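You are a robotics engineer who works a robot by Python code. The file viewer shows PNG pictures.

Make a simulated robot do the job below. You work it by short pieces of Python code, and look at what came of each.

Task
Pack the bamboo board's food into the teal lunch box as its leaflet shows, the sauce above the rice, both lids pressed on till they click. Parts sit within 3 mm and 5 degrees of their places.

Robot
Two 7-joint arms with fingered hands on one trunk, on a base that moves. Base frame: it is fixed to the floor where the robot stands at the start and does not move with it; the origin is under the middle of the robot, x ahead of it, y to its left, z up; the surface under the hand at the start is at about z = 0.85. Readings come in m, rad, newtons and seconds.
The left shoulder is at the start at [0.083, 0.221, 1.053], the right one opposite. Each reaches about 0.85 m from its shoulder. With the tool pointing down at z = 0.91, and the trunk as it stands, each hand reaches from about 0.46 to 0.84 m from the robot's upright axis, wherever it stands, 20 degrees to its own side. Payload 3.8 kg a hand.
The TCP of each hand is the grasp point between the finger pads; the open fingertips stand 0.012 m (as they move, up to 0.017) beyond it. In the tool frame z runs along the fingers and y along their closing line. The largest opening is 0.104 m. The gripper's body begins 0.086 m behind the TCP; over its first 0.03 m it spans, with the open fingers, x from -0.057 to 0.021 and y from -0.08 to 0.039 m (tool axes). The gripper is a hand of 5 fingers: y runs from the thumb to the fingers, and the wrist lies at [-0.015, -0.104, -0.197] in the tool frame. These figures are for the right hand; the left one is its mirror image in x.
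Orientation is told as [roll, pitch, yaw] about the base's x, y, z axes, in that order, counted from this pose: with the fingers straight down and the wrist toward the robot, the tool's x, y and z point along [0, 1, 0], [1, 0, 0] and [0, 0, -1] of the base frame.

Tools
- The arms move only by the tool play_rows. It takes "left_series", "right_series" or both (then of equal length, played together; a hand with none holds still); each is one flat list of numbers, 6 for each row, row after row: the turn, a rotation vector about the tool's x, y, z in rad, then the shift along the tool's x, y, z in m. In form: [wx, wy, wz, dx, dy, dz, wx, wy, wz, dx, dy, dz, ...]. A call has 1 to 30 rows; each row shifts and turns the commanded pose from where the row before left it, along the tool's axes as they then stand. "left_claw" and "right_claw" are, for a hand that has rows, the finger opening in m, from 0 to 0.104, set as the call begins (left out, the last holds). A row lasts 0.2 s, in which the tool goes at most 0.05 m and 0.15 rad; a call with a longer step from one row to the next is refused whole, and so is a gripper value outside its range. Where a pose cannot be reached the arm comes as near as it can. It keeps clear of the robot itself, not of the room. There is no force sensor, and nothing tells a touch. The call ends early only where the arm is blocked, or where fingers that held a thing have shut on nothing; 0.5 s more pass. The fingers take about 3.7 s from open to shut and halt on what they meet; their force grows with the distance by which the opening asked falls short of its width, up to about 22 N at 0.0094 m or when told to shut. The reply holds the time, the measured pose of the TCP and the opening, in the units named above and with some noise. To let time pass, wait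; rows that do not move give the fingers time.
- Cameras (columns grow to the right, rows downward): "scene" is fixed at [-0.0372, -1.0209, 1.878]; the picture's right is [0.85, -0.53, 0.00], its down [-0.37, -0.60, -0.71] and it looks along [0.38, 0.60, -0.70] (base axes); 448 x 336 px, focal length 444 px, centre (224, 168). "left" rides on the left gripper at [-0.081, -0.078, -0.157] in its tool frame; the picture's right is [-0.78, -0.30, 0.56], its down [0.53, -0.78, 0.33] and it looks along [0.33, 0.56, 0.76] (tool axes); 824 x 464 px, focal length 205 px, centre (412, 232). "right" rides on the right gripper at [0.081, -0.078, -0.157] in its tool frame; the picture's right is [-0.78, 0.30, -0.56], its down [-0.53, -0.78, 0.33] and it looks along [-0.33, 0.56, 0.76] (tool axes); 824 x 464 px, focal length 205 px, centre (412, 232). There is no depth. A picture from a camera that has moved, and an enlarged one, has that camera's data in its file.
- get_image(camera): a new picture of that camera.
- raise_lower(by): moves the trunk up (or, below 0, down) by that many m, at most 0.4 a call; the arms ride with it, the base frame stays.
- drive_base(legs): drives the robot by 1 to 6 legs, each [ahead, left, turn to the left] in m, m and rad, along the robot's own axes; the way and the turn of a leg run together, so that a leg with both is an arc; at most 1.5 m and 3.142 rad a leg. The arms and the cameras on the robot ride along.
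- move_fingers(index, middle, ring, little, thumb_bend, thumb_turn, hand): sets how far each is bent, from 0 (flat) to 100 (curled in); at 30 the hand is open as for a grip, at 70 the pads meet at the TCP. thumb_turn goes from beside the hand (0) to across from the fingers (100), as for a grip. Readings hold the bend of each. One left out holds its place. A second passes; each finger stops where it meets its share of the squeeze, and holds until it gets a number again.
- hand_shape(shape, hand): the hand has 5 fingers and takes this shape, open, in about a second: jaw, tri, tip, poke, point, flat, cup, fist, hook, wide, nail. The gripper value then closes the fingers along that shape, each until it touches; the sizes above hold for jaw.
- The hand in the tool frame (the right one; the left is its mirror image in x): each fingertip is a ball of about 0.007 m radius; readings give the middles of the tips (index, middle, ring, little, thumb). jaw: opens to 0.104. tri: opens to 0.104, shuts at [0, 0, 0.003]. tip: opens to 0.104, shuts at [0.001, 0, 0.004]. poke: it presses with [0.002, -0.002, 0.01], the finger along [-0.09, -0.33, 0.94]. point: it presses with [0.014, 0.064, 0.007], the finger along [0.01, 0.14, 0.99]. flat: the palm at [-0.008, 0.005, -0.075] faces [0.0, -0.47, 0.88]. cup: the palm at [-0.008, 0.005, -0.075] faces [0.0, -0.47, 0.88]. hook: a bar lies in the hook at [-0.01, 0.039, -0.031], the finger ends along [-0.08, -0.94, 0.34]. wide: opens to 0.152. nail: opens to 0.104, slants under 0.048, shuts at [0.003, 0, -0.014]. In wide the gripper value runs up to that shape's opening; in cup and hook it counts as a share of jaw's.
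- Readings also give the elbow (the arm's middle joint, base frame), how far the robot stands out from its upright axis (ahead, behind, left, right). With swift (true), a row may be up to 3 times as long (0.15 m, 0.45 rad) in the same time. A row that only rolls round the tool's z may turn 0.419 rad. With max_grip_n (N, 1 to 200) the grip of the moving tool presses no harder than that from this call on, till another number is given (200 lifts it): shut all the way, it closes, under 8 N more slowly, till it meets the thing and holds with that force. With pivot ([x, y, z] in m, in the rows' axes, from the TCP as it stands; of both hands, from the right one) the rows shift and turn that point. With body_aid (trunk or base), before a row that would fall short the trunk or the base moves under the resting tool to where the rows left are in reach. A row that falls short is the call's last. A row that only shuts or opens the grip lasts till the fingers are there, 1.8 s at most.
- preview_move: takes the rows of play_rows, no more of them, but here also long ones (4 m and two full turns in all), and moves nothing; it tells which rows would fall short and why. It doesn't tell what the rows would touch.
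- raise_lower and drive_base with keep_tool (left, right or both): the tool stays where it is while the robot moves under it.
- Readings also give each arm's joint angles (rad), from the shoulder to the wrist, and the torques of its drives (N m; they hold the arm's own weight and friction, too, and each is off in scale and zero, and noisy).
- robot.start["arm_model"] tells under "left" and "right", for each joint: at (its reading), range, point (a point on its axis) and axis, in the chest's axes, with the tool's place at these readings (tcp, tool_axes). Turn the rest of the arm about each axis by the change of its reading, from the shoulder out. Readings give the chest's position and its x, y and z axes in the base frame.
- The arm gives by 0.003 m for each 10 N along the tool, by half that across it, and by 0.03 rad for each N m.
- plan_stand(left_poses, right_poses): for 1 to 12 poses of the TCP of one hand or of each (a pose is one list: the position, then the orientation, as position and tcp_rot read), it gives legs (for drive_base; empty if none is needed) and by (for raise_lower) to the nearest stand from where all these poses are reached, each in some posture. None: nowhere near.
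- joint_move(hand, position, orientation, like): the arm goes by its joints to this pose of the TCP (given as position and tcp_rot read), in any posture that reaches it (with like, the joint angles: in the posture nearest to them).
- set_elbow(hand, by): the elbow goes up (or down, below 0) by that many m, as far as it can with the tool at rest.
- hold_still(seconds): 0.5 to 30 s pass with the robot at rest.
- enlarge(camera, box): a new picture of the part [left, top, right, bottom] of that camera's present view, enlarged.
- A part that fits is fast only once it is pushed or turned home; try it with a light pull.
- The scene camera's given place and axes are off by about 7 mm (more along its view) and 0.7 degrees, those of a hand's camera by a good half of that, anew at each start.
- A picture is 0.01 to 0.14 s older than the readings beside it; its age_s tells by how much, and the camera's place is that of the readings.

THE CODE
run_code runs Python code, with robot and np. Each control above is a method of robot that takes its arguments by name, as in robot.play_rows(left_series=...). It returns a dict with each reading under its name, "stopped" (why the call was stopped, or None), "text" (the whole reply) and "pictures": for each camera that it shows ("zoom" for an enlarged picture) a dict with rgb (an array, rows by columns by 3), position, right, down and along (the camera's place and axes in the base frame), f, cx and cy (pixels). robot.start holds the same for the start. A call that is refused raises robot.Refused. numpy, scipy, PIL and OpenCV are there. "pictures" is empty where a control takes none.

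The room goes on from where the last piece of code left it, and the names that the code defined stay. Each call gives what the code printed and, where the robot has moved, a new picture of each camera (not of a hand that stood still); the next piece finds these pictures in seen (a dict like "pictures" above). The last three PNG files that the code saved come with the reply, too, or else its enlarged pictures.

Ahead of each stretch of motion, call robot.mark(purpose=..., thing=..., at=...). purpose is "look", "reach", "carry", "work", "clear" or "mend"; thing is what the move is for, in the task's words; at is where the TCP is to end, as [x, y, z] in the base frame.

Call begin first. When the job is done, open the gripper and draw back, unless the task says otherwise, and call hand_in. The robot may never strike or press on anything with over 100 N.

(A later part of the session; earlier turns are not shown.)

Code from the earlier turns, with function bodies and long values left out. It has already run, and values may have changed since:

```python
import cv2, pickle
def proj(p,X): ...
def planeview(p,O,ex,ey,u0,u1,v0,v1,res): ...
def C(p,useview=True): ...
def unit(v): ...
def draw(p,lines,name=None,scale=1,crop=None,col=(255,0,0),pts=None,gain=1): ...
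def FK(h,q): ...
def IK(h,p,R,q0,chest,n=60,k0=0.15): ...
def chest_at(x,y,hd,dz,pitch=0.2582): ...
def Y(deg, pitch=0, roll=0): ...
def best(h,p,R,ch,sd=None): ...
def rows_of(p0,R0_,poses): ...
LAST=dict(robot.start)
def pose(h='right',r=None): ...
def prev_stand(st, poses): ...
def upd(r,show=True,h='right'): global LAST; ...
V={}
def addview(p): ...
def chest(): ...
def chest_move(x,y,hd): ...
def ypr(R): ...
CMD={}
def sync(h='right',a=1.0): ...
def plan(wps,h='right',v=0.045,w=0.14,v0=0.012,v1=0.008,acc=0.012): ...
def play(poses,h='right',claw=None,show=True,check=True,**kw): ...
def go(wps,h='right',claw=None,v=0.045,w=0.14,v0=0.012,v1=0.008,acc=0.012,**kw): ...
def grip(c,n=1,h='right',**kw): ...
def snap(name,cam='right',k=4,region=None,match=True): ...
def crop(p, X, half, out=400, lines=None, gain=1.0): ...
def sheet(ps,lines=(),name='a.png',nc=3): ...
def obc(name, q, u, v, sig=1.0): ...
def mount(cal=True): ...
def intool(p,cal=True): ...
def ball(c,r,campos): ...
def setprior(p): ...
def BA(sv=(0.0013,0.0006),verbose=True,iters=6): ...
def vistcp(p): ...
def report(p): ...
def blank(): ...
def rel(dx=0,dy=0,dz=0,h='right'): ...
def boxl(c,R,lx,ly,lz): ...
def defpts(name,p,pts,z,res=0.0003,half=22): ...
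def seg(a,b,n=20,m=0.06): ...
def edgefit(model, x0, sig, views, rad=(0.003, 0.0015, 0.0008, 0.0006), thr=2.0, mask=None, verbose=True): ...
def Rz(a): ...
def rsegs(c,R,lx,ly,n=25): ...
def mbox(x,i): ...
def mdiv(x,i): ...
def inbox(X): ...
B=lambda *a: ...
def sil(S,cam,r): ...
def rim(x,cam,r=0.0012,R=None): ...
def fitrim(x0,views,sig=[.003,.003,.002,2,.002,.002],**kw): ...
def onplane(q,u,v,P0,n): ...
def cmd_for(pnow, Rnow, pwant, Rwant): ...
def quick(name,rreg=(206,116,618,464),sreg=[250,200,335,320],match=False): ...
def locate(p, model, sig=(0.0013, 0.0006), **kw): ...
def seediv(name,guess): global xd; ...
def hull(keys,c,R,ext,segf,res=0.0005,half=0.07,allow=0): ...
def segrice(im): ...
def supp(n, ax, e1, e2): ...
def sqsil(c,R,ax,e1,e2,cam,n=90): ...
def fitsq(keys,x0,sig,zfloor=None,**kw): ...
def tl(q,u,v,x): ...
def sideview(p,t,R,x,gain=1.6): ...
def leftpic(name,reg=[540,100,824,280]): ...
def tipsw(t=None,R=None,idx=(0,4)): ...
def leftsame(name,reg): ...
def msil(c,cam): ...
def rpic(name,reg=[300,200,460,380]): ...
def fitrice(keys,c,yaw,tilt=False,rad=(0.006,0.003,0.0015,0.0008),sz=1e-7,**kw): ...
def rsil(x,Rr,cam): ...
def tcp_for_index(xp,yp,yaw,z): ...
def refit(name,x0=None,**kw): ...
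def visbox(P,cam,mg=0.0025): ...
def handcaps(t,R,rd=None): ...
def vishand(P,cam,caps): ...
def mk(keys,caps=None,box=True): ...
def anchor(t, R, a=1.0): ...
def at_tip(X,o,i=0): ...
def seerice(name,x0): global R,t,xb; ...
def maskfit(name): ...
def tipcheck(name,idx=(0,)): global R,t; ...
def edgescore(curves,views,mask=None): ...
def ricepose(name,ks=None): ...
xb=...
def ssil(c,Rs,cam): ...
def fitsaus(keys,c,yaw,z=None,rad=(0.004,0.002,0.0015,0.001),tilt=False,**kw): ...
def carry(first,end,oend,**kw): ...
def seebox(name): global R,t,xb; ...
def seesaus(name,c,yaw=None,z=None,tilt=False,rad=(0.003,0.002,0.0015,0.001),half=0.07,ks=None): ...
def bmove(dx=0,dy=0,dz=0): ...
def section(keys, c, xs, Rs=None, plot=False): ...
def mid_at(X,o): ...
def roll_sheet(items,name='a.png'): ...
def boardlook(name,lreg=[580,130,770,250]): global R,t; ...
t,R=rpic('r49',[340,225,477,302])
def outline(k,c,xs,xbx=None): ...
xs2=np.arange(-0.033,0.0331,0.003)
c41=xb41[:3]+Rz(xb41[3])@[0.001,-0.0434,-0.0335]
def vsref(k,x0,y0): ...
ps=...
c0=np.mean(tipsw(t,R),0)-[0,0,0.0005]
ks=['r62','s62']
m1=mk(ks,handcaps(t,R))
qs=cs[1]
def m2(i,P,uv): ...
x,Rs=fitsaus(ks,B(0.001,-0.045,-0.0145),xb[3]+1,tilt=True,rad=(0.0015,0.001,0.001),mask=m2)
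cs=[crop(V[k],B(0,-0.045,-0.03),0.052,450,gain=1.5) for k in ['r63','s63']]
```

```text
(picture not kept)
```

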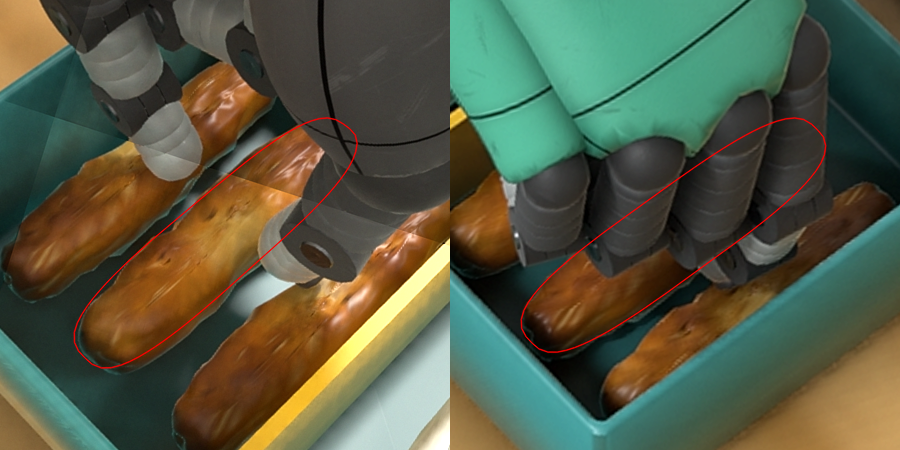

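```python
go([(bmove(0,0,0.03),None),(B(0.012,-0.025,0.045),-88),(B(0.07,0.07,0.095),-45)],v=0.035,v0=0.004,acc=0.006)
seebox('64'); vsref('s64',0.0,-0.018); vsref('s64',0.0003,-0.070)
o=outline('s64',B(0,-0.045,-0.0335),xs2); print('middle: y',-45+np.nanmean(o)*1000,'slope',np.degrees(np.polyfit(xs2[np.isfinite(o).all(1)],o[np.isfinite(o).all(1)].mean(1),1)[0])-0.96)
res=[seesaus('64',B(0.0,y,-0.034),z=0.8618,rad=(0.002,0.0015,0.001)) for y in (-0.0177,-0.045,-0.0697)]
cs=[crop(V[k],B(0,-0.03,-0.03),0.08,600,gain=1.4) for k in ['r64','s64']]; sheet([draw(q,[[ssil(B(0,y,-0.0339),Rz(xb[3]),q['position']) for y in (-0.019,-0.045,-0.071)]]) for q in cs])
xt=fitrim([0.5415,-0.0985,0.901,-8,0.117,0.177],[V[k] for k in ['s1','r1','r2','r3','l1','r0']]); print('tray',xt)
TP3={'tray':([0.5415,-0.098,0.895],-8),'trayhi':([0.545,-0.105,0.97],-8),'traymid':([0.55,-0.3,0.98],-8),'top':([0.446,-0.567,0.935],-9),'cup':([0.813,0.2,0.875],25),'m1':([0.79,0.018,0.88],10),'lid':([0.6,0.285,0.865],-14),'in-99':([0.44,-0.62,0.92],-99)}
for hd in (5,0,-5):
    print(hd,[(k,)+tuple(np.round([o[0][3],o[1],o[2]],2).tolist()) for k,(p,yw) in TP3.items() for o in [best('right',p,Y(yw),chest_move(0.168,0.1386,hd))]])
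```

```text
t 195.8 stopped: None | pos [0.5258, -0.5095, 0.9894] rpy [  0.1  -0.2 -44.9] w 0.0271
   q [-0.801, 0.567, 1.4, 1.836, 0.826, -1.318, 0.333] tau [-2.99, 6.29, 5.72, 1.98, -0.22, 0.61, 0.02] elbow [0.1681, -0.2923, 1.0863] base [0.1683, 0.1386, 0.346] chest [0.1554, 0.1319, 1.2423]
   rows 12 meas-cmd mm [-1.  -0.2 -1.3] deg [ 0.14 -0.23  0.06]
[ 0.4464 -0.5673  0.8957 -9.1625]
seen tcp [ 0.5263 -0.5088  0.9885] [-44.83  -0.2    0.11] | minus cmd [-0.5  0.5 -2.2] [ 0.17 -0.2   0.11]
tips [array([86.2, 58.6, 88.5]), array([52.5, 82.6, 90.3])]
s64 right edge n 23 y -16.6 yaw -0.0 rms 0.34
s64 left edge n 23 y -71.2 yaw 1.8 rms 0.26
s64 right edge n 23 y -62.3 yaw -1.6 rms 0.66
middle: y -44.87752924595628 slope 0.44612155753843297
fit n [0, 81] of [90, 90] median mm 0.28
sausage [ -1.  -17.2 -33.9] yaw 1.4 tilt 0.0
fit n [0, 79] of [90, 90] median mm 0.29
sausage [ -1.  -44.5 -33.9] yaw 1.6 tilt 0.0
fit n [0, 36] of [90, 90] median mm 0.11
sausage [  0.3 -70.4 -33.9] yaw 2.6 tilt 0.0
fit n [118, 120, 120, 120, 120, 120] of [120, 120, 120, 120, 120, 120] median mm 0.11
tray [ 0.5414 -0.0986  0.9019 -7.9702  0.1169  0.1768]
5 [('tray', 2.45, 0.0, 0.06), ('trayhi', 2.51, 0.03, 0.0), ('traymid', 2.24, 0.0, 0.27), ('top', 1.4, 0.0, 0.68), ('cup', 0.91, 0.0, 0.57), ('m1', 1.43, 0.0, 1.06), ('lid', 1.45, 0.0, 0.39), ('in-99', 1.44, 0.0, 0.69)]
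0 [('tray', 2.39, 0.0, 0.12), ('trayhi', 2.49, 0.0, 0.03), ('traymid', 2.19, 0.0, 0.32), ('top', 1.39, 0.0, 0.72), ('cup', 0.72, 0.0, 0.39), ('m1', 1.32, 0.0, 0.96), ('lid', 1.38, 0.0, 0.31), ('in-99', 1.41, 0.0, 0.81)]
-5 [('tray', 2.33, 0.0, 0.18), ('trayhi', 2.42, 0.0, 0.09), ('traymid', 2.14, 0.0, 0.37), ('top', 1.36, 0.0, 0.77), ('cup', 0.41, 0.0, 0.16), ('m1', 1.2, 0.0, 0.81), ('lid', 1.3, 0.0, 0.21), ('in-99', 1.36, 0.0, 0.89)]
at 196 s; pictures: scene, right, z.png, a.png
```

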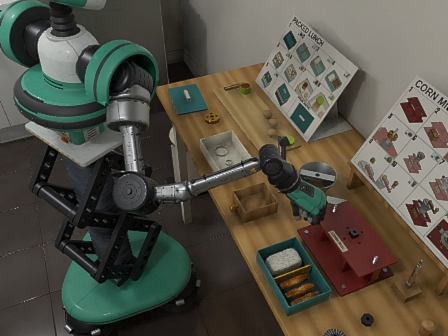

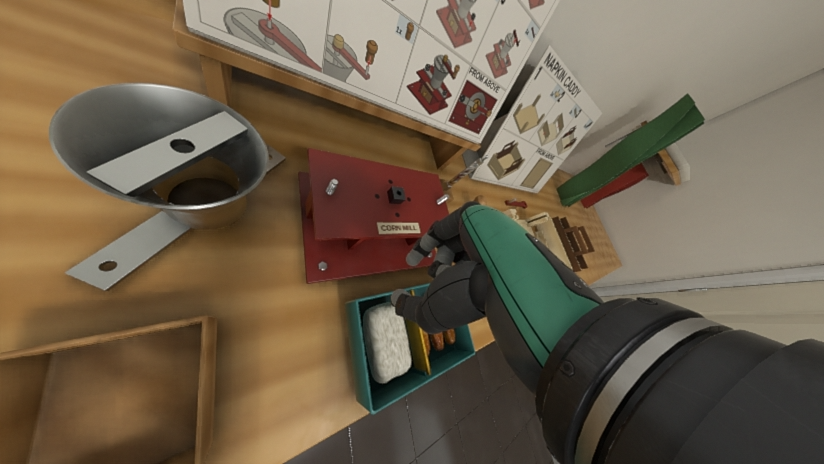

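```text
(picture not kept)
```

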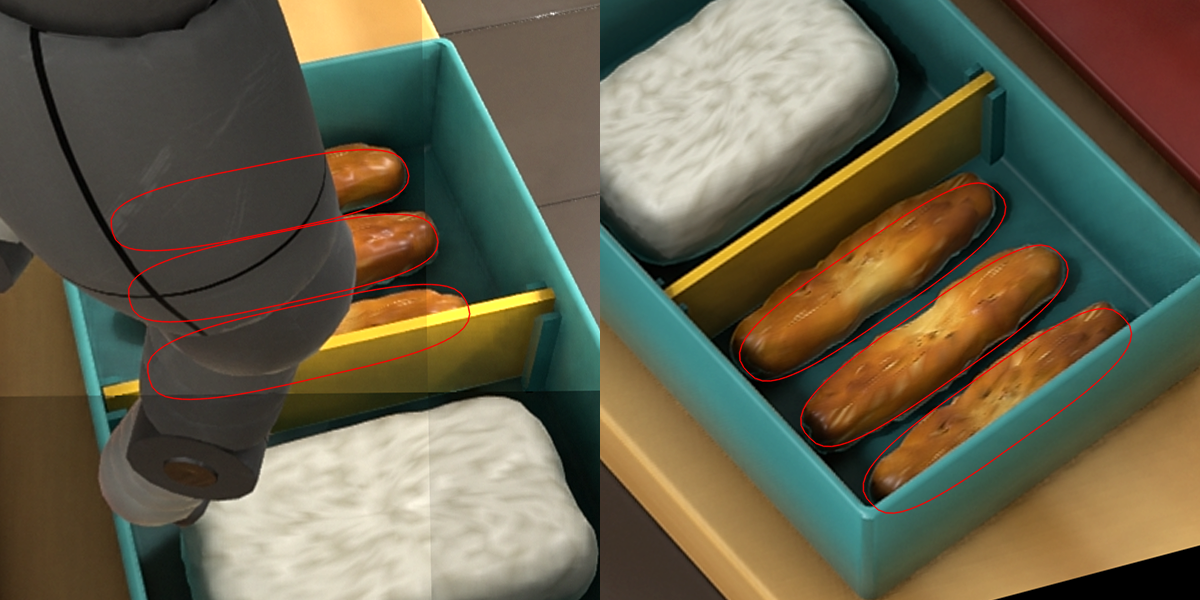

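```python
def strip(k,c,yaw):
    pc=C(V[k]); Rs=Rz(yaw); v=Rs.T@(pc['position']-c); w=unit([0,v[1],v[2]]); n=np.array([0,w[2],-w[1]])
    return planeview(pc,np.array(c)+Rs@w*0.008,Rs[:,0],-(Rs@n),-0.05,0.05,-0.014,0.014,0.0001)[:280,:1000]
def hp(im): 
    g=np.log(im[...,1].astype(np.float32)+5); return cv2.GaussianBlur(g,(0,0),3)-cv2.GaussianBlur(g,(0,0),14)
ref=strip('s41',c41,-9.23-0.6); ims=[ref]
def texshift(im):
    o=[]
    for a in (200,380,560):
        c=cv2.matchTemplate(hp(im)[30:190,a-40:a+220],hp(ref)[75:145,a:a+180],cv2.TM_CCOEFF_NORMED); _,mx,_,(x_,y_)=cv2.minMaxLoc(c); o.append(((x_-40)/10,-(y_-45)/10,round(mx,2)))
    return o
for k,y,yw in [('s54',-0.0212,0),('s61',-0.0174,0),('s64',-0.0166,0),('s61',-0.070,2),('s64',-0.0712,1.8)]:
    im=strip(k,B(0,y,-0.0335),xb[3]+yw); ims.append(im); print(k,y,texshift(im))
sheet([np.clip(cv2.resize(i,None,fx=0.6,fy=0.6)*1.8,0,255).astype(np.uint8) for i in ims],nc=2)
```

```text
s54 -0.0212 [(-0.1, 0.5, 0.95), (-0.1, 0.5, 0.95), (-0.2, 0.5, 0.94)]
s61 -0.0174 [(-0.2, 0.8, 0.92), (-0.2, 0.7, 0.94), (-0.2, 0.6, 0.92)]
s64 -0.0166 [(-0.2, 0.9, 0.91), (-0.2, 0.9, 0.95), (-0.2, 0.9, 0.93)]
s61 -0.07 [(1.0, 0.1, 0.91), (1.0, 0.1, 0.96), (0.9, 0.0, 0.92)]
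s64 -0.0712 [(1.1, -0.4, 0.64), (1.1, -0.3, 0.95), (1.2, -0.4, 0.78)]
at 196 s; pictures: a.png
```

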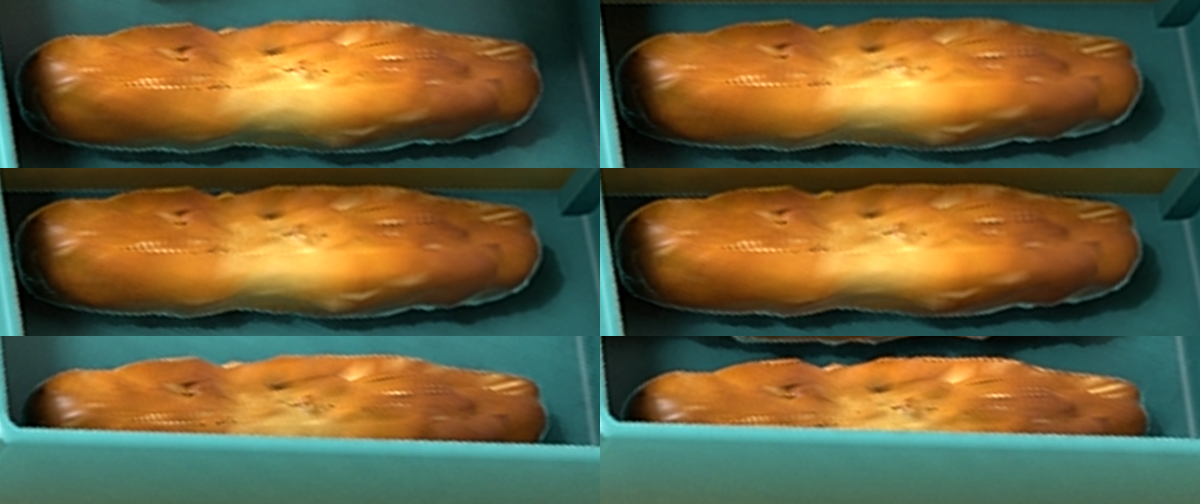

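```python
robot.mark(purpose='mend',thing='sausage',at=list(B(-0.055,-0.02,-0.015)))
anchor(t,R,0.7)
upd(robot.hand_shape(shape='tri',hand='right'),False); print(LAST['right_fingertips'])
oV=(-9.2,0,11)
go([at_tip(B(0.03,0.0,0.04),(-18,0,8)),at_tip(B(0.002,-0.0115,0.012),oV),at_tip(B(0.002,-0.0115,-0.007),oV)],v=0.03,v1=0.002,acc=0.005)
print(LAST['right_fingertips'])
seebox('65'); print([(inbox(a)*1000).round(1) for a in tipsw(t,R,(0,1,2,3))])
cs=[crop(V[k],B(0,-0.018,-0.015),0.06,450,gain=1.4) for k in ['r65','s65']]; sheet(cs)
```

```text
[[0.0083, 0.0579, 0.0022], [-0.0092, 0.0551, 0.0037], [-0.025, -0.0071, -0.0554], [-0.0358, -0.0085, -0.0619], [-0.0002, -0.0599, 0.0026]]
t 199.9 stopped: None | pos [0.3881, -0.5791, 0.8913] rpy [10.8 -0.2 -9.2] w 0.0961
   q [-0.789, 0.616, 1.576, 0.991, 1.489, -1.414, -1.014] tau [-8.25, 7.47, 4.1, 2.47, 0.71, 0.31, -0.03] elbow [0.1755, -0.2992, 1.0934] base [0.1682, 0.1386, 0.346] chest [0.1553, 0.1319, 1.2423]
   rows 11 meas-cmd mm [ 0.1 -1.   2. ] deg [-0.02 -0.17 -0.17]
[[0.0095, 0.0581, 0.0028], [-0.0094, 0.0591, 0.0035], [-0.025, -0.0071, -0.0554], [-0.0358, -0.0085, -0.0619], [0.0008, -0.059, 0.0013]]
[ 0.4463 -0.5672  0.8957 -9.1762]
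seen tcp [ 0.3881 -0.5784  0.8904] [-9.35 -0.12 10.92] | minus cmd [ 0.1 -0.3  1.1] [-0.15 -0.12 -0.08]
tips [array([  2.5, -10.6,  -6.1]), array([-114.7,  -19.1,   -6.6])]
[array([  2.5, -10.6,  -6.1]), array([  3.4, -29.1, -10.4]), array([-63. , -55.3,  44.3]), array([-64.4, -67.2,  48.7])]
at 205 s; pictures: scene, right, z.png, a.png
```

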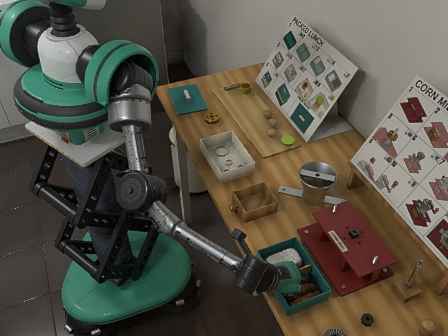

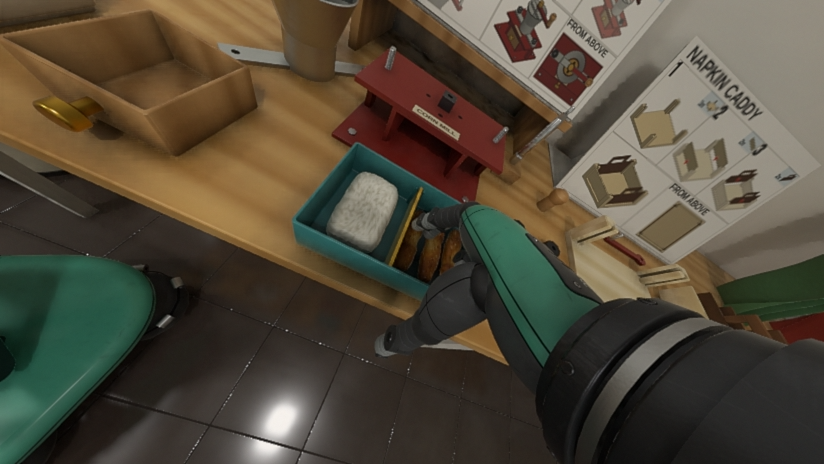

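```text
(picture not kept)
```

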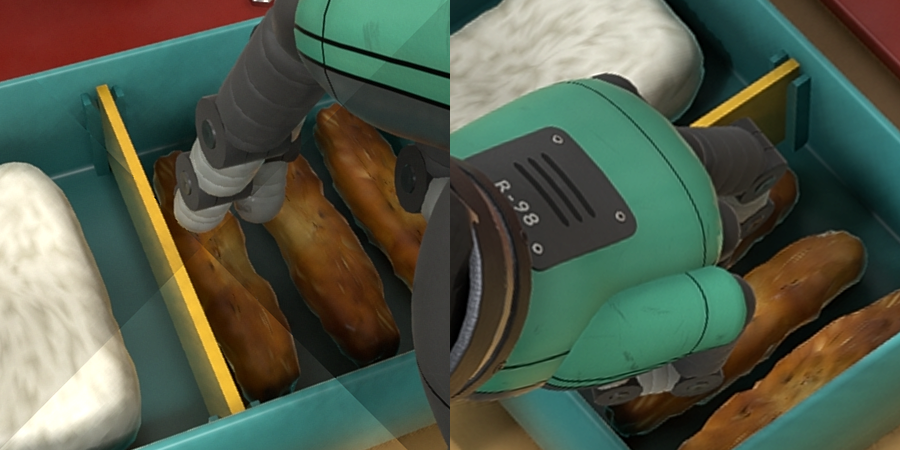

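```python
go([(bmove(0,0.0012,-0.005),None),(bmove(0,0.0013,-0.0127),None)],v=0.003,v1=0.001,acc=0.001)
tipcheck('66',(0,1))
go([(bmove(0,-0.0036,0),None)],v=0.001)
seebox('67'); print([(inbox(a)*1000).round(1) for a in tipsw(t,R,(0,1))])
def hstrip(k,y): return np.clip(cv2.resize(strip(k,B(0,y,-0.0335),xb[3]),None,fx=0.6,fy=0.6)*1.8,0,255).astype(np.uint8)
ims=[hstrip('r65',-0.0159),hstrip('s65',-0.0159),hstrip('r66',-0.0159),hstrip('s64',-0.0159),hstrip('r67',-0.019),hstrip('s67',-0.019)]
for im in ims: im[24::60,::2]=[0,0,255]
sheet(ims,nc=2)
```

```text
t 208.7 stopped: None | pos [0.3888, -0.5777, 0.878] rpy [10.8 -0.3 -9.2] w 0.0961
   q [-0.768, 0.614, 1.557, 0.969, 1.484, -1.396, -1.04] tau [-7.57, 7.15, 3.89, 2.16, 0.68, 0.23, -0.09] elbow [0.1777, -0.2989, 1.0858] base [0.1682, 0.1386, 0.346] chest [0.1552, 0.1322, 1.2423]
   rows 5 meas-cmd mm [ 0.6 -0.8  1.4] deg [-0.02 -0.29 -0.17]
seen tcp [ 0.3887 -0.577   0.877 ] [-9.4  -0.45 10.91] | minus cmd [ 0.5 -0.1  0.4] [-0.2  -0.45 -0.09]
tips [array([  3.7,  -9.4, -18.8]), array([  3.8, -27.6, -23.5])]
t 213.1 stopped: None | pos [0.3862, -0.5821, 0.8767] rpy [10.8 -0.2 -9.2] w 0.0955
   q [-0.77, 0.627, 1.562, 0.939, 1.485, -1.4, -1.056] tau [-8.75, 7.83, 3.77, 2.61, 0.68, 0.25, 0.02] elbow [0.1834, -0.2999, 1.0905] base [0.1683, 0.1385, 0.346] chest [0.1553, 0.132, 1.2422]
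   rows 4 meas-cmd mm [-1.5 -1.7  0.1] deg [-0.02 -0.17 -0.17]
[ 0.4463 -0.5673  0.8957 -9.2296]
seen tcp [ 0.3871 -0.5804  0.8768] [-9.39 -0.35 10.9 ] | minus cmd [-0.6 -0.   0.2] [-0.19 -0.35 -0.1 ]
tips [array([ -1. , -14.2, -20.2]), array([-115.4,  -21.2,  -20.4])]
[array([ -1. , -14.2, -20.2]), array([  2.7, -31.2, -23.8])]
at 218 s; pictures: scene, right, z.png, a.png
```

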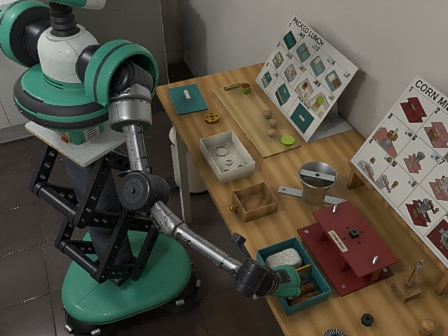

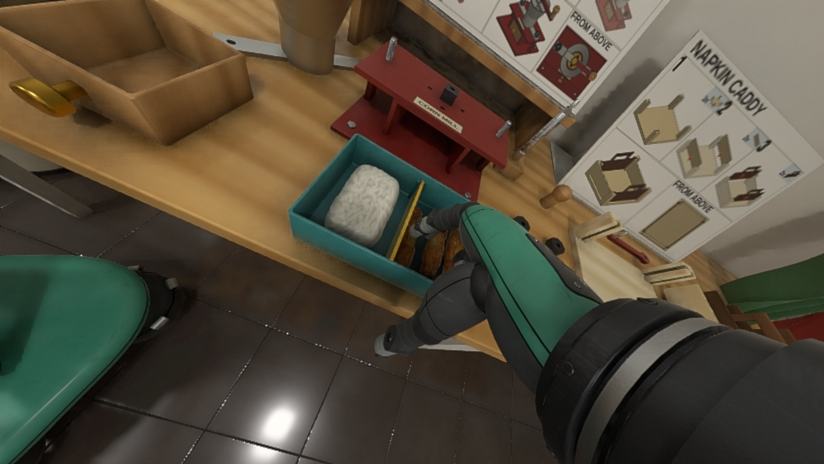

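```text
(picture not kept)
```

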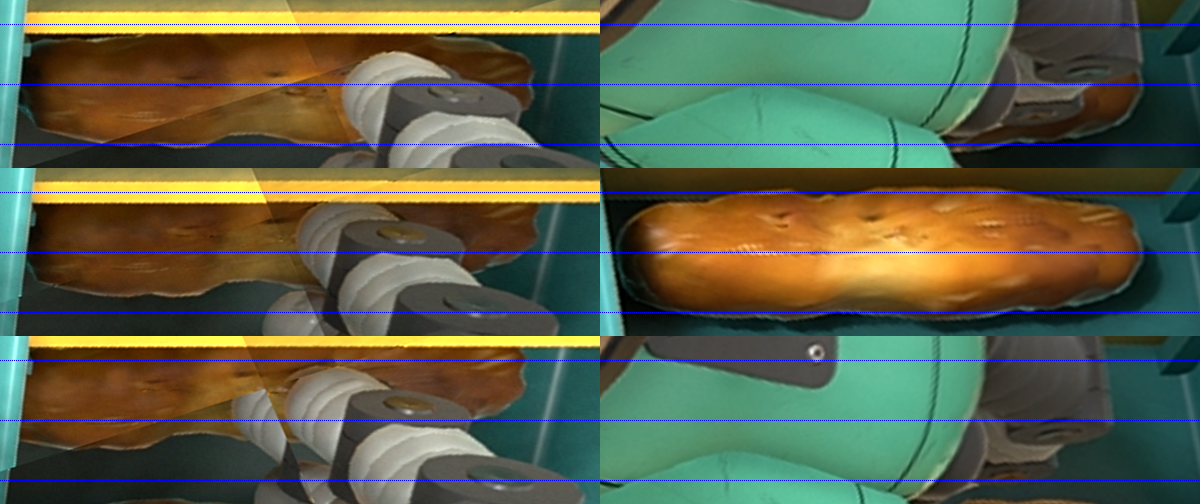

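```python
anchor(t,R)
go([(bmove(0,-0.001,0.012),None),(bmove(0.01,-0.002,0.045),None)],v=0.02,v0=0.003,acc=0.005,claw=0.095)
upd(robot.hand_shape(shape='tip',hand='right'),False)
oP=(-9.2,-0.8,8)
play(plan([(B(0.0,-0.013,0.02),oP)],v=0.005,v0=0.005,v1=0.005),claw=0.042)
print(LAST['right_fingertips'])
go([mid_at(B(0,-0.0115,-0.004),oP)],v=0.008,v1=0.002,acc=0.003)
seebox('68')
ims=[hstrip('s64',-0.0159),hstrip('s68',-0.012),hstrip('r65',-0.0159),hstrip('r68',-0.012),hstrip('s64',-0.045),hstrip('s68',-0.045)]
for im in ims: im[24::60,::2]=[0,0,255]
sheet(ims,nc=2)
```

```text
t 222.0 stopped: None | pos [0.3976, -0.5848, 0.9218] rpy [10.8 -0.1 -9.3] w 0.0954
   q [-0.824, 0.653, 1.616, 1.009, 1.492, -1.449, -0.962] tau [-8.45, 7.81, 4.63, 2.27, 0.79, 0.24, -0.06] elbow [0.1813, -0.3053, 1.1021] base [0.1682, 0.1386, 0.346] chest [0.1554, 0.132, 1.2423]
   rows 5 meas-cmd mm [ 1.  -0.8  0. ] deg [-0.14 -0.06 -0.17]
t 225.8 stopped: None | pos [0.4431, -0.5819, 0.9155] rpy [ 8.1 -0.8 -9.4] w 0.0423
   q [-0.759, 0.672, 1.539, 1.073, 1.443, -1.361, -0.901] tau [-6.03, 8.59, 4.47, 2.4, 0.74, 0.38, -0.05] elbow [0.1946, -0.3052, 1.0971] base [0.1682, 0.1386, 0.346] chest [0.1553, 0.132, 1.2423]
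   rows 10 meas-cmd mm [-1.2 -1.7 -0.2] deg [-0.2  -0.    0.14]
[[-0.0003, 0.0282, 0.0028], [-0.009, -0.0048, -0.0489], [-0.025, -0.0071, -0.0554], [-0.0358, -0.0085, -0.0619], [0.0, -0.0285, 0.0027]]
t 226.9 stopped: None | pos [0.4446, -0.5795, 0.8946] rpy [ 8.1 -0.9 -9.4] w 0.0423
   q [-0.724, 0.665, 1.503, 1.042, 1.435, -1.332, -0.935] tau [-6.13, 8.81, 4.29, 2.68, 0.65, 0.37, -0.05] elbow [0.2007, -0.3007, 1.0902] base [0.1682, 0.1386, 0.346] chest [0.1553, 0.132, 1.2423]
   rows 4 meas-cmd mm [ 0.  -0.6  0.1] deg [-0.2  -0.06  0.14]
[ 0.4464 -0.5673  0.8957 -9.1022]
seen tcp [ 0.4449 -0.5788  0.8942] [-9.32 -0.96  8.15] | minus cmd [ 0.3  0.1 -0.2] [-0.12 -0.16  0.15]
tips [array([ 28.6, -11.6,  -3.8]), array([-28.1, -11.1,  -4.6])]
at 227 s; pictures: scene, right, z.png, a.png
```

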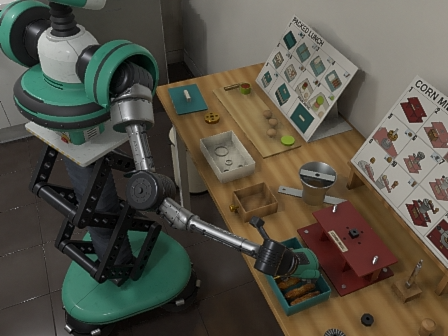

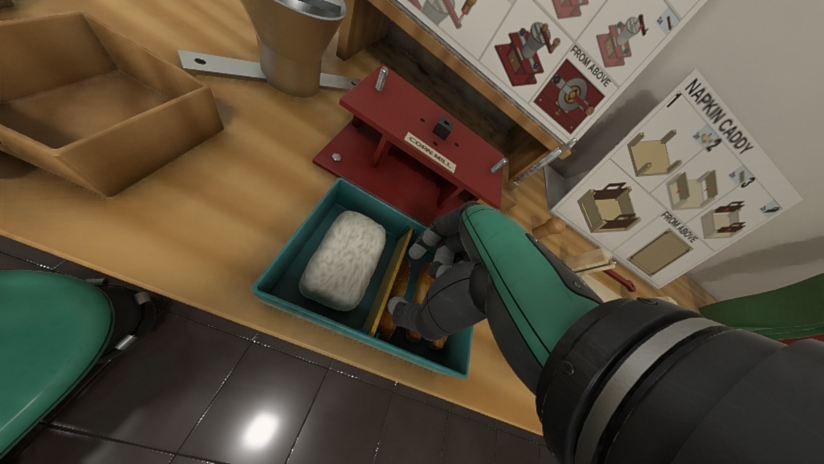

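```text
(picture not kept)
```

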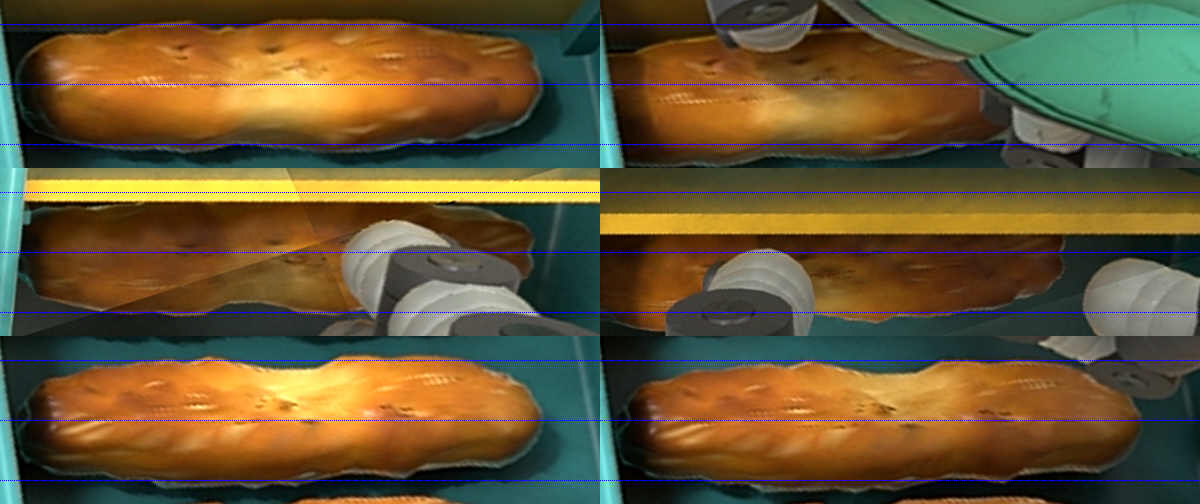

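```python
def findS(k,x0,y0,yaw0=0,parts=(200,380,560)):
    # place of a sausage that lies like the first, from its markings in a scene picture
    im=strip(k,B(x0,y0,-0.0335),xb[3]+yaw0); H=np.pad(hp(im),((40,40),(60,60))); o=[]
    for a in parts:
        c=cv2.matchTemplate(H[40:260,a:a+300],hp(ref)[75:145,a:a+180],cv2.TM_CCOEFF_NORMED); _,mx,_,(x_,y_)=cv2.minMaxLoc(c)
        o.append((round(x0*1000+(x_-60)/10,1),round(y0*1000-(y_-75)/10/0.91-0.2,1),round(mx,2)))
    print(k,'markings say (x, y, match):',o)
findS('s64',0,-0.016); findS('s68',-0.012,-0.014)
anchor(t,R); oP=(-9.2,0,8)
play(plan([mid_at(B(-0.010,-0.0102,-0.009),oP)],v=0.003,v0=0.003,v1=0.003),claw=0.026)
print(LAST['right_fingertips'])
go([mid_at(B(-0.010,-0.0100,-0.0175),oP)],v=0.002)
seebox('69'); findS('s69',-0.012,-0.014)
cs=[crop(V[k],B(-0.005,-0.018,-0.028),0.06,500,gain=1.6) for k in ['r69','s69']]; sheet([draw(q,[[ssil(B(0,-0.019,-0.0335),Rz(xb[3]),q['position'])]]) for q in cs])
```

```text
s64 markings say (x, y, match): [(-0.1, -15.8, 0.91), (-0.1, -15.8, 0.95), (-0.1, -15.8, 0.93)]
s68 markings say (x, y, match): [(-12.2, -14.7, 0.83), (-12.6, -14.0, 0.71), (-12.7, -13.1, 0.36)]
t 228.2 stopped: None | pos [0.4341, -0.5786, 0.8898] rpy [ 7.8 -0.1 -9.3] w 0.0252
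   q [-0.756, 0.642, 1.491, 1.059, 1.457, -1.318, -0.941] tau [-6.5, 8.59, 4.61, 2.39, 0.7, 0.29, -0.02] elbow [0.1864, -0.3036, 1.0893] base [0.1682, 0.1386, 0.346] chest [0.1533, 0.1319, 1.241]
   rows 4 meas-cmd mm [-0.9 -2.5  0.3] deg [-0.14 -0.11 -0.21]
[[0.0001, 0.018, 0.0042], [-0.009, -0.0048, -0.0489], [-0.0254, -0.0075, -0.0558], [-0.038, -0.0085, -0.0618], [0.0001, -0.0188, 0.0016]]
t 229.5 stopped: None | pos [0.434, -0.5772, 0.8826] rpy [ 7.7 -0.1 -9.3] w 0.0261
   q [-0.745, 0.644, 1.48, 1.042, 1.454, -1.309, -0.955] tau [-6.3, 7.56, 3.24, 1.87, 0.36, 0.3, -0.07] elbow [0.1913, -0.302, 1.0879] base [0.1682, 0.1385, 0.346] chest [0.1538, 0.1329, 1.242]
   rows 5 meas-cmd mm [-1.2 -1.   1.5] deg [-0.14 -0.11 -0.32]
[ 0.4464 -0.5673  0.8957 -9.1124]
seen tcp [ 0.4342 -0.5771  0.8831] [-9.28 -0.17  7.7 ] | minus cmd [-1.1 -1.   2.1] [-0.08 -0.17 -0.3 ]
tips [array([  9.4, -11. , -16.9]), array([-31.1, -11.4, -15. ])]
s69 markings say (x, y, match): [(-15.9, -17.5, 0.34), (-9.7, -6.0, 0.31), (-9.1, -11.7, 0.32)]
at 229 s; pictures: scene, right, z.png, a.png
```

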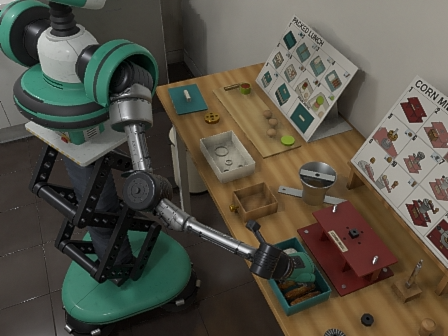

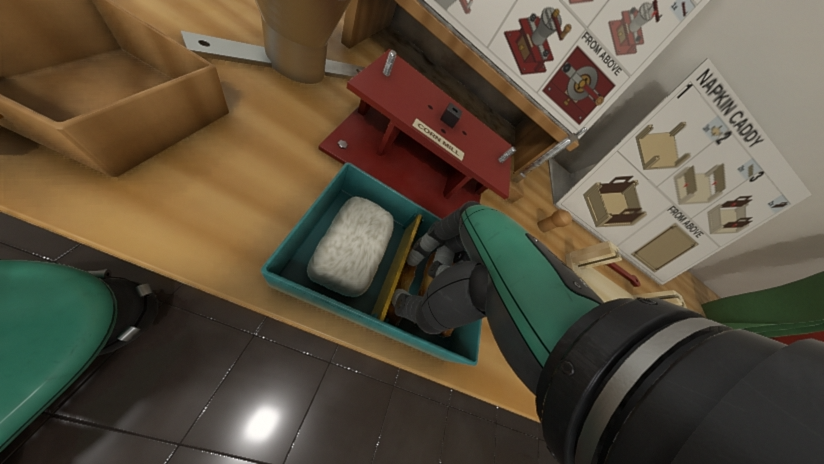

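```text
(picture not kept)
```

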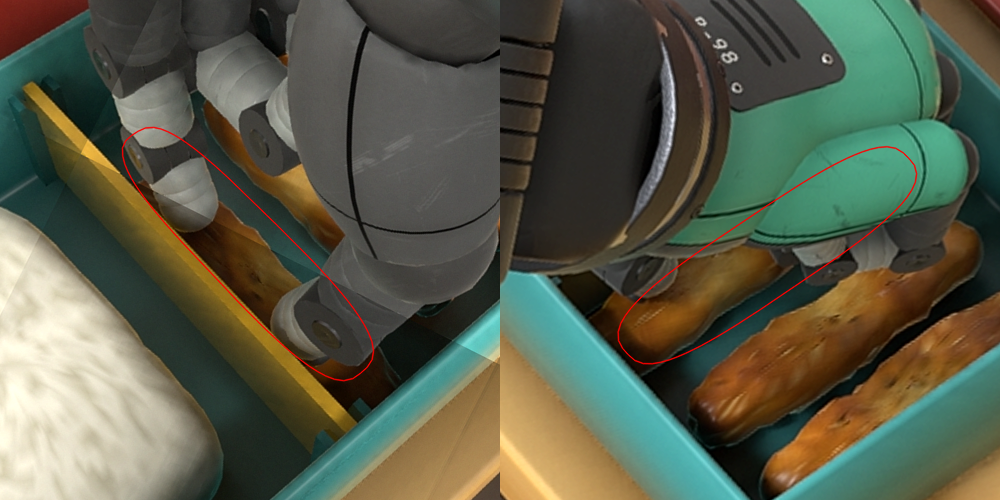

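```python
seebox('70')
sheet([crop(V[k],B(-0.005,-0.02,-0.025),0.07,600,gain=1.4)['rgb'] for k in ['r70','s70']])
```

```text
[ 0.4464 -0.5673  0.8957 -9.1118]
seen tcp [ 0.4341 -0.5771  0.8831] [-9.28 -0.17  7.7 ] | minus cmd [-1.1 -1.   2.1] [-0.08 -0.17 -0.3 ]
tips [array([  9.4, -11. , -16.9]), array([-31.1, -11.4, -15. ])]
at 229 s; pictures: z.png, a.png
```

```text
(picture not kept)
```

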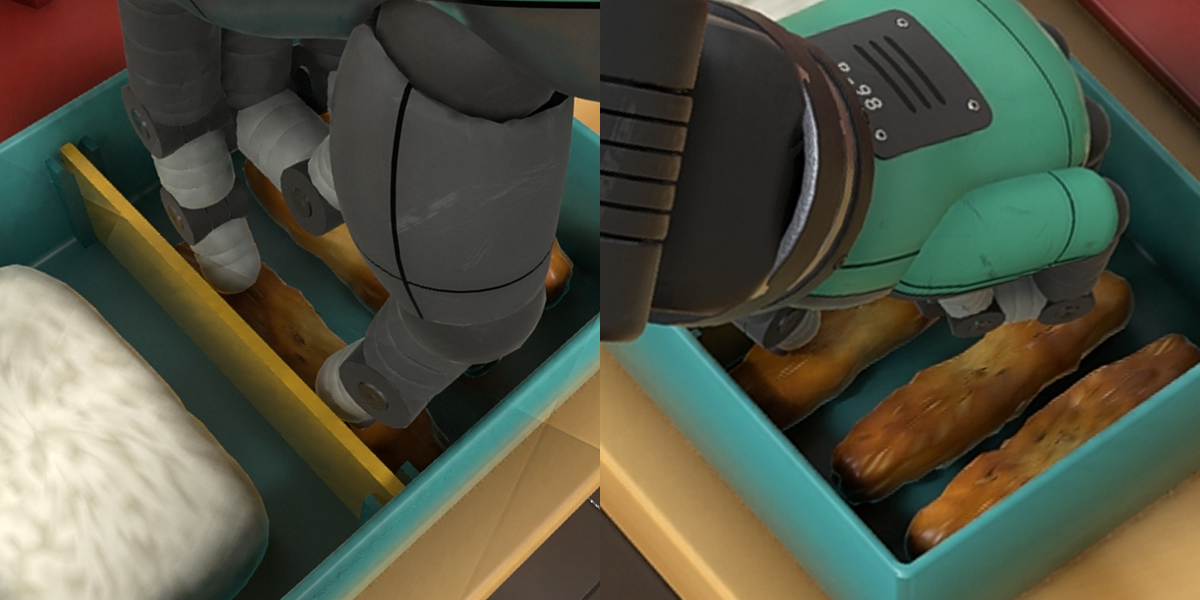

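```python
robot.mark(purpose='mend',thing='sausage',at=[float(v) for v in bmove(0.012,-0.005,0)])
go([(bmove(0.006,-0.0025,0),None)],v=0.002)
seebox('71')
sheet([crop(V[k],B(-0.005,-0.02,-0.025),0.07,600,gain=1.4)['rgb'] for k in ['r71','s71']])
```

```text
t 230.7 stopped: None | pos [0.4397, -0.5802, 0.8828] rpy [ 7.7 -0.1 -9.3] w 0.0274
   q [-0.738, 0.665, 1.475, 1.019, 1.452, -1.306, -0.956] tau [-5.86, 7.61, 3.83, 2.12, 0.6, 0.41, -0.11] elbow [0.197, -0.3047, 1.0906] base [0.1683, 0.1386, 0.346] chest [0.154, 0.1326, 1.2419]
   rows 4 meas-cmd mm [-1.1 -0.6  1.7] deg [-0.14 -0.06 -0.32]
[ 0.4464 -0.5673  0.8957 -9.0873]
seen tcp [ 0.4396 -0.5799  0.8828] [-9.27 -0.18  7.75] | minus cmd [-1.1 -0.3  1.7] [-0.07 -0.18 -0.25]
tips [array([ 15.2, -12.8, -17.2]), array([-24.6, -13.4, -15.1])]
at 231 s; pictures: scene, right, z.png, a.png
```

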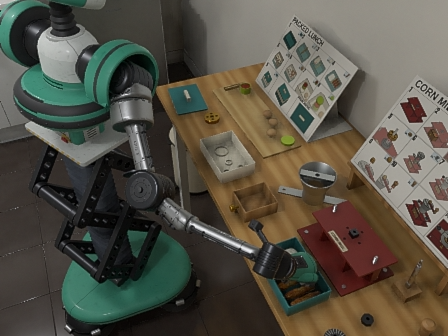

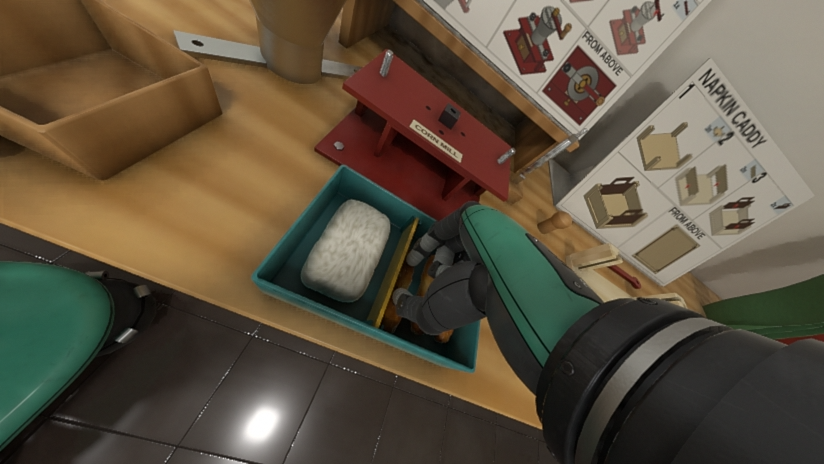

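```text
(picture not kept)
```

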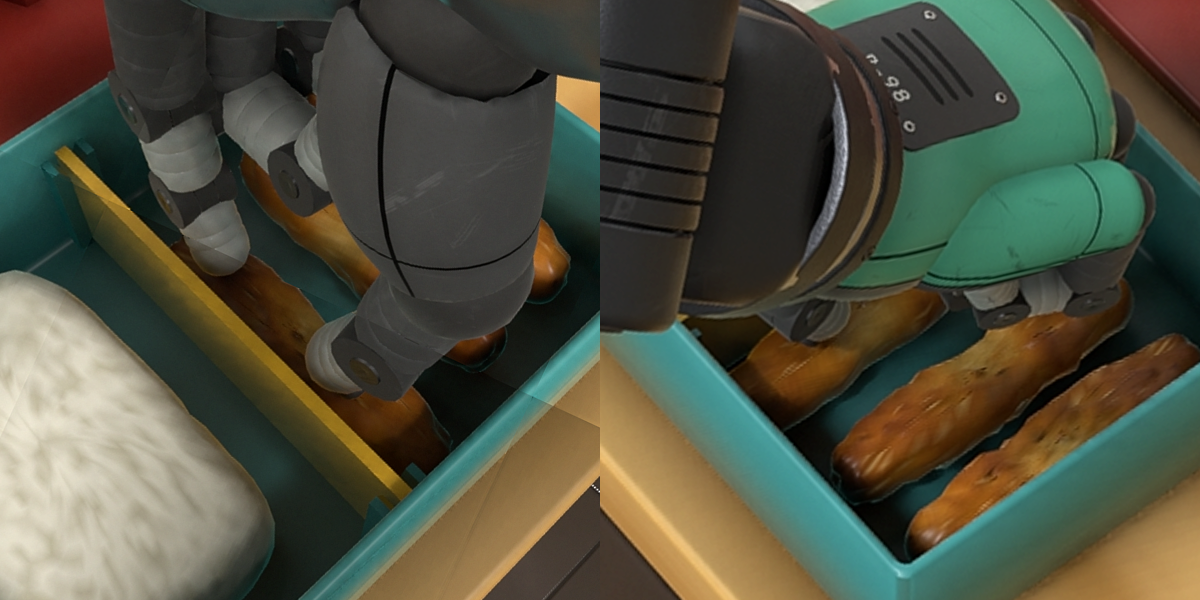

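```python
sheet([crop(V[k],B(-0.025,-0.02,-0.03),0.04,500,gain=2.0)['rgb'] for k in ['s70','s71']]+[crop(V[k],B(-0.02,-0.02,-0.03),0.05,500,gain=2.0)['rgb'] for k in ['r70','r71']])
for k in ['s70','s71']: findS(k,-0.012,-0.0145)
```

```text
s70 markings say (x, y, match): [(-16.0, -17.3, 0.34), (-16.1, -10.4, 0.28), (-9.2, -11.7, 0.32)]
s71 markings say (x, y, match): [(-6.2, -21.6, 0.43), (-10.0, -7.1, 0.37), (-13.1, -17.2, 0.25)]
at 231 s; pictures: a.png
```

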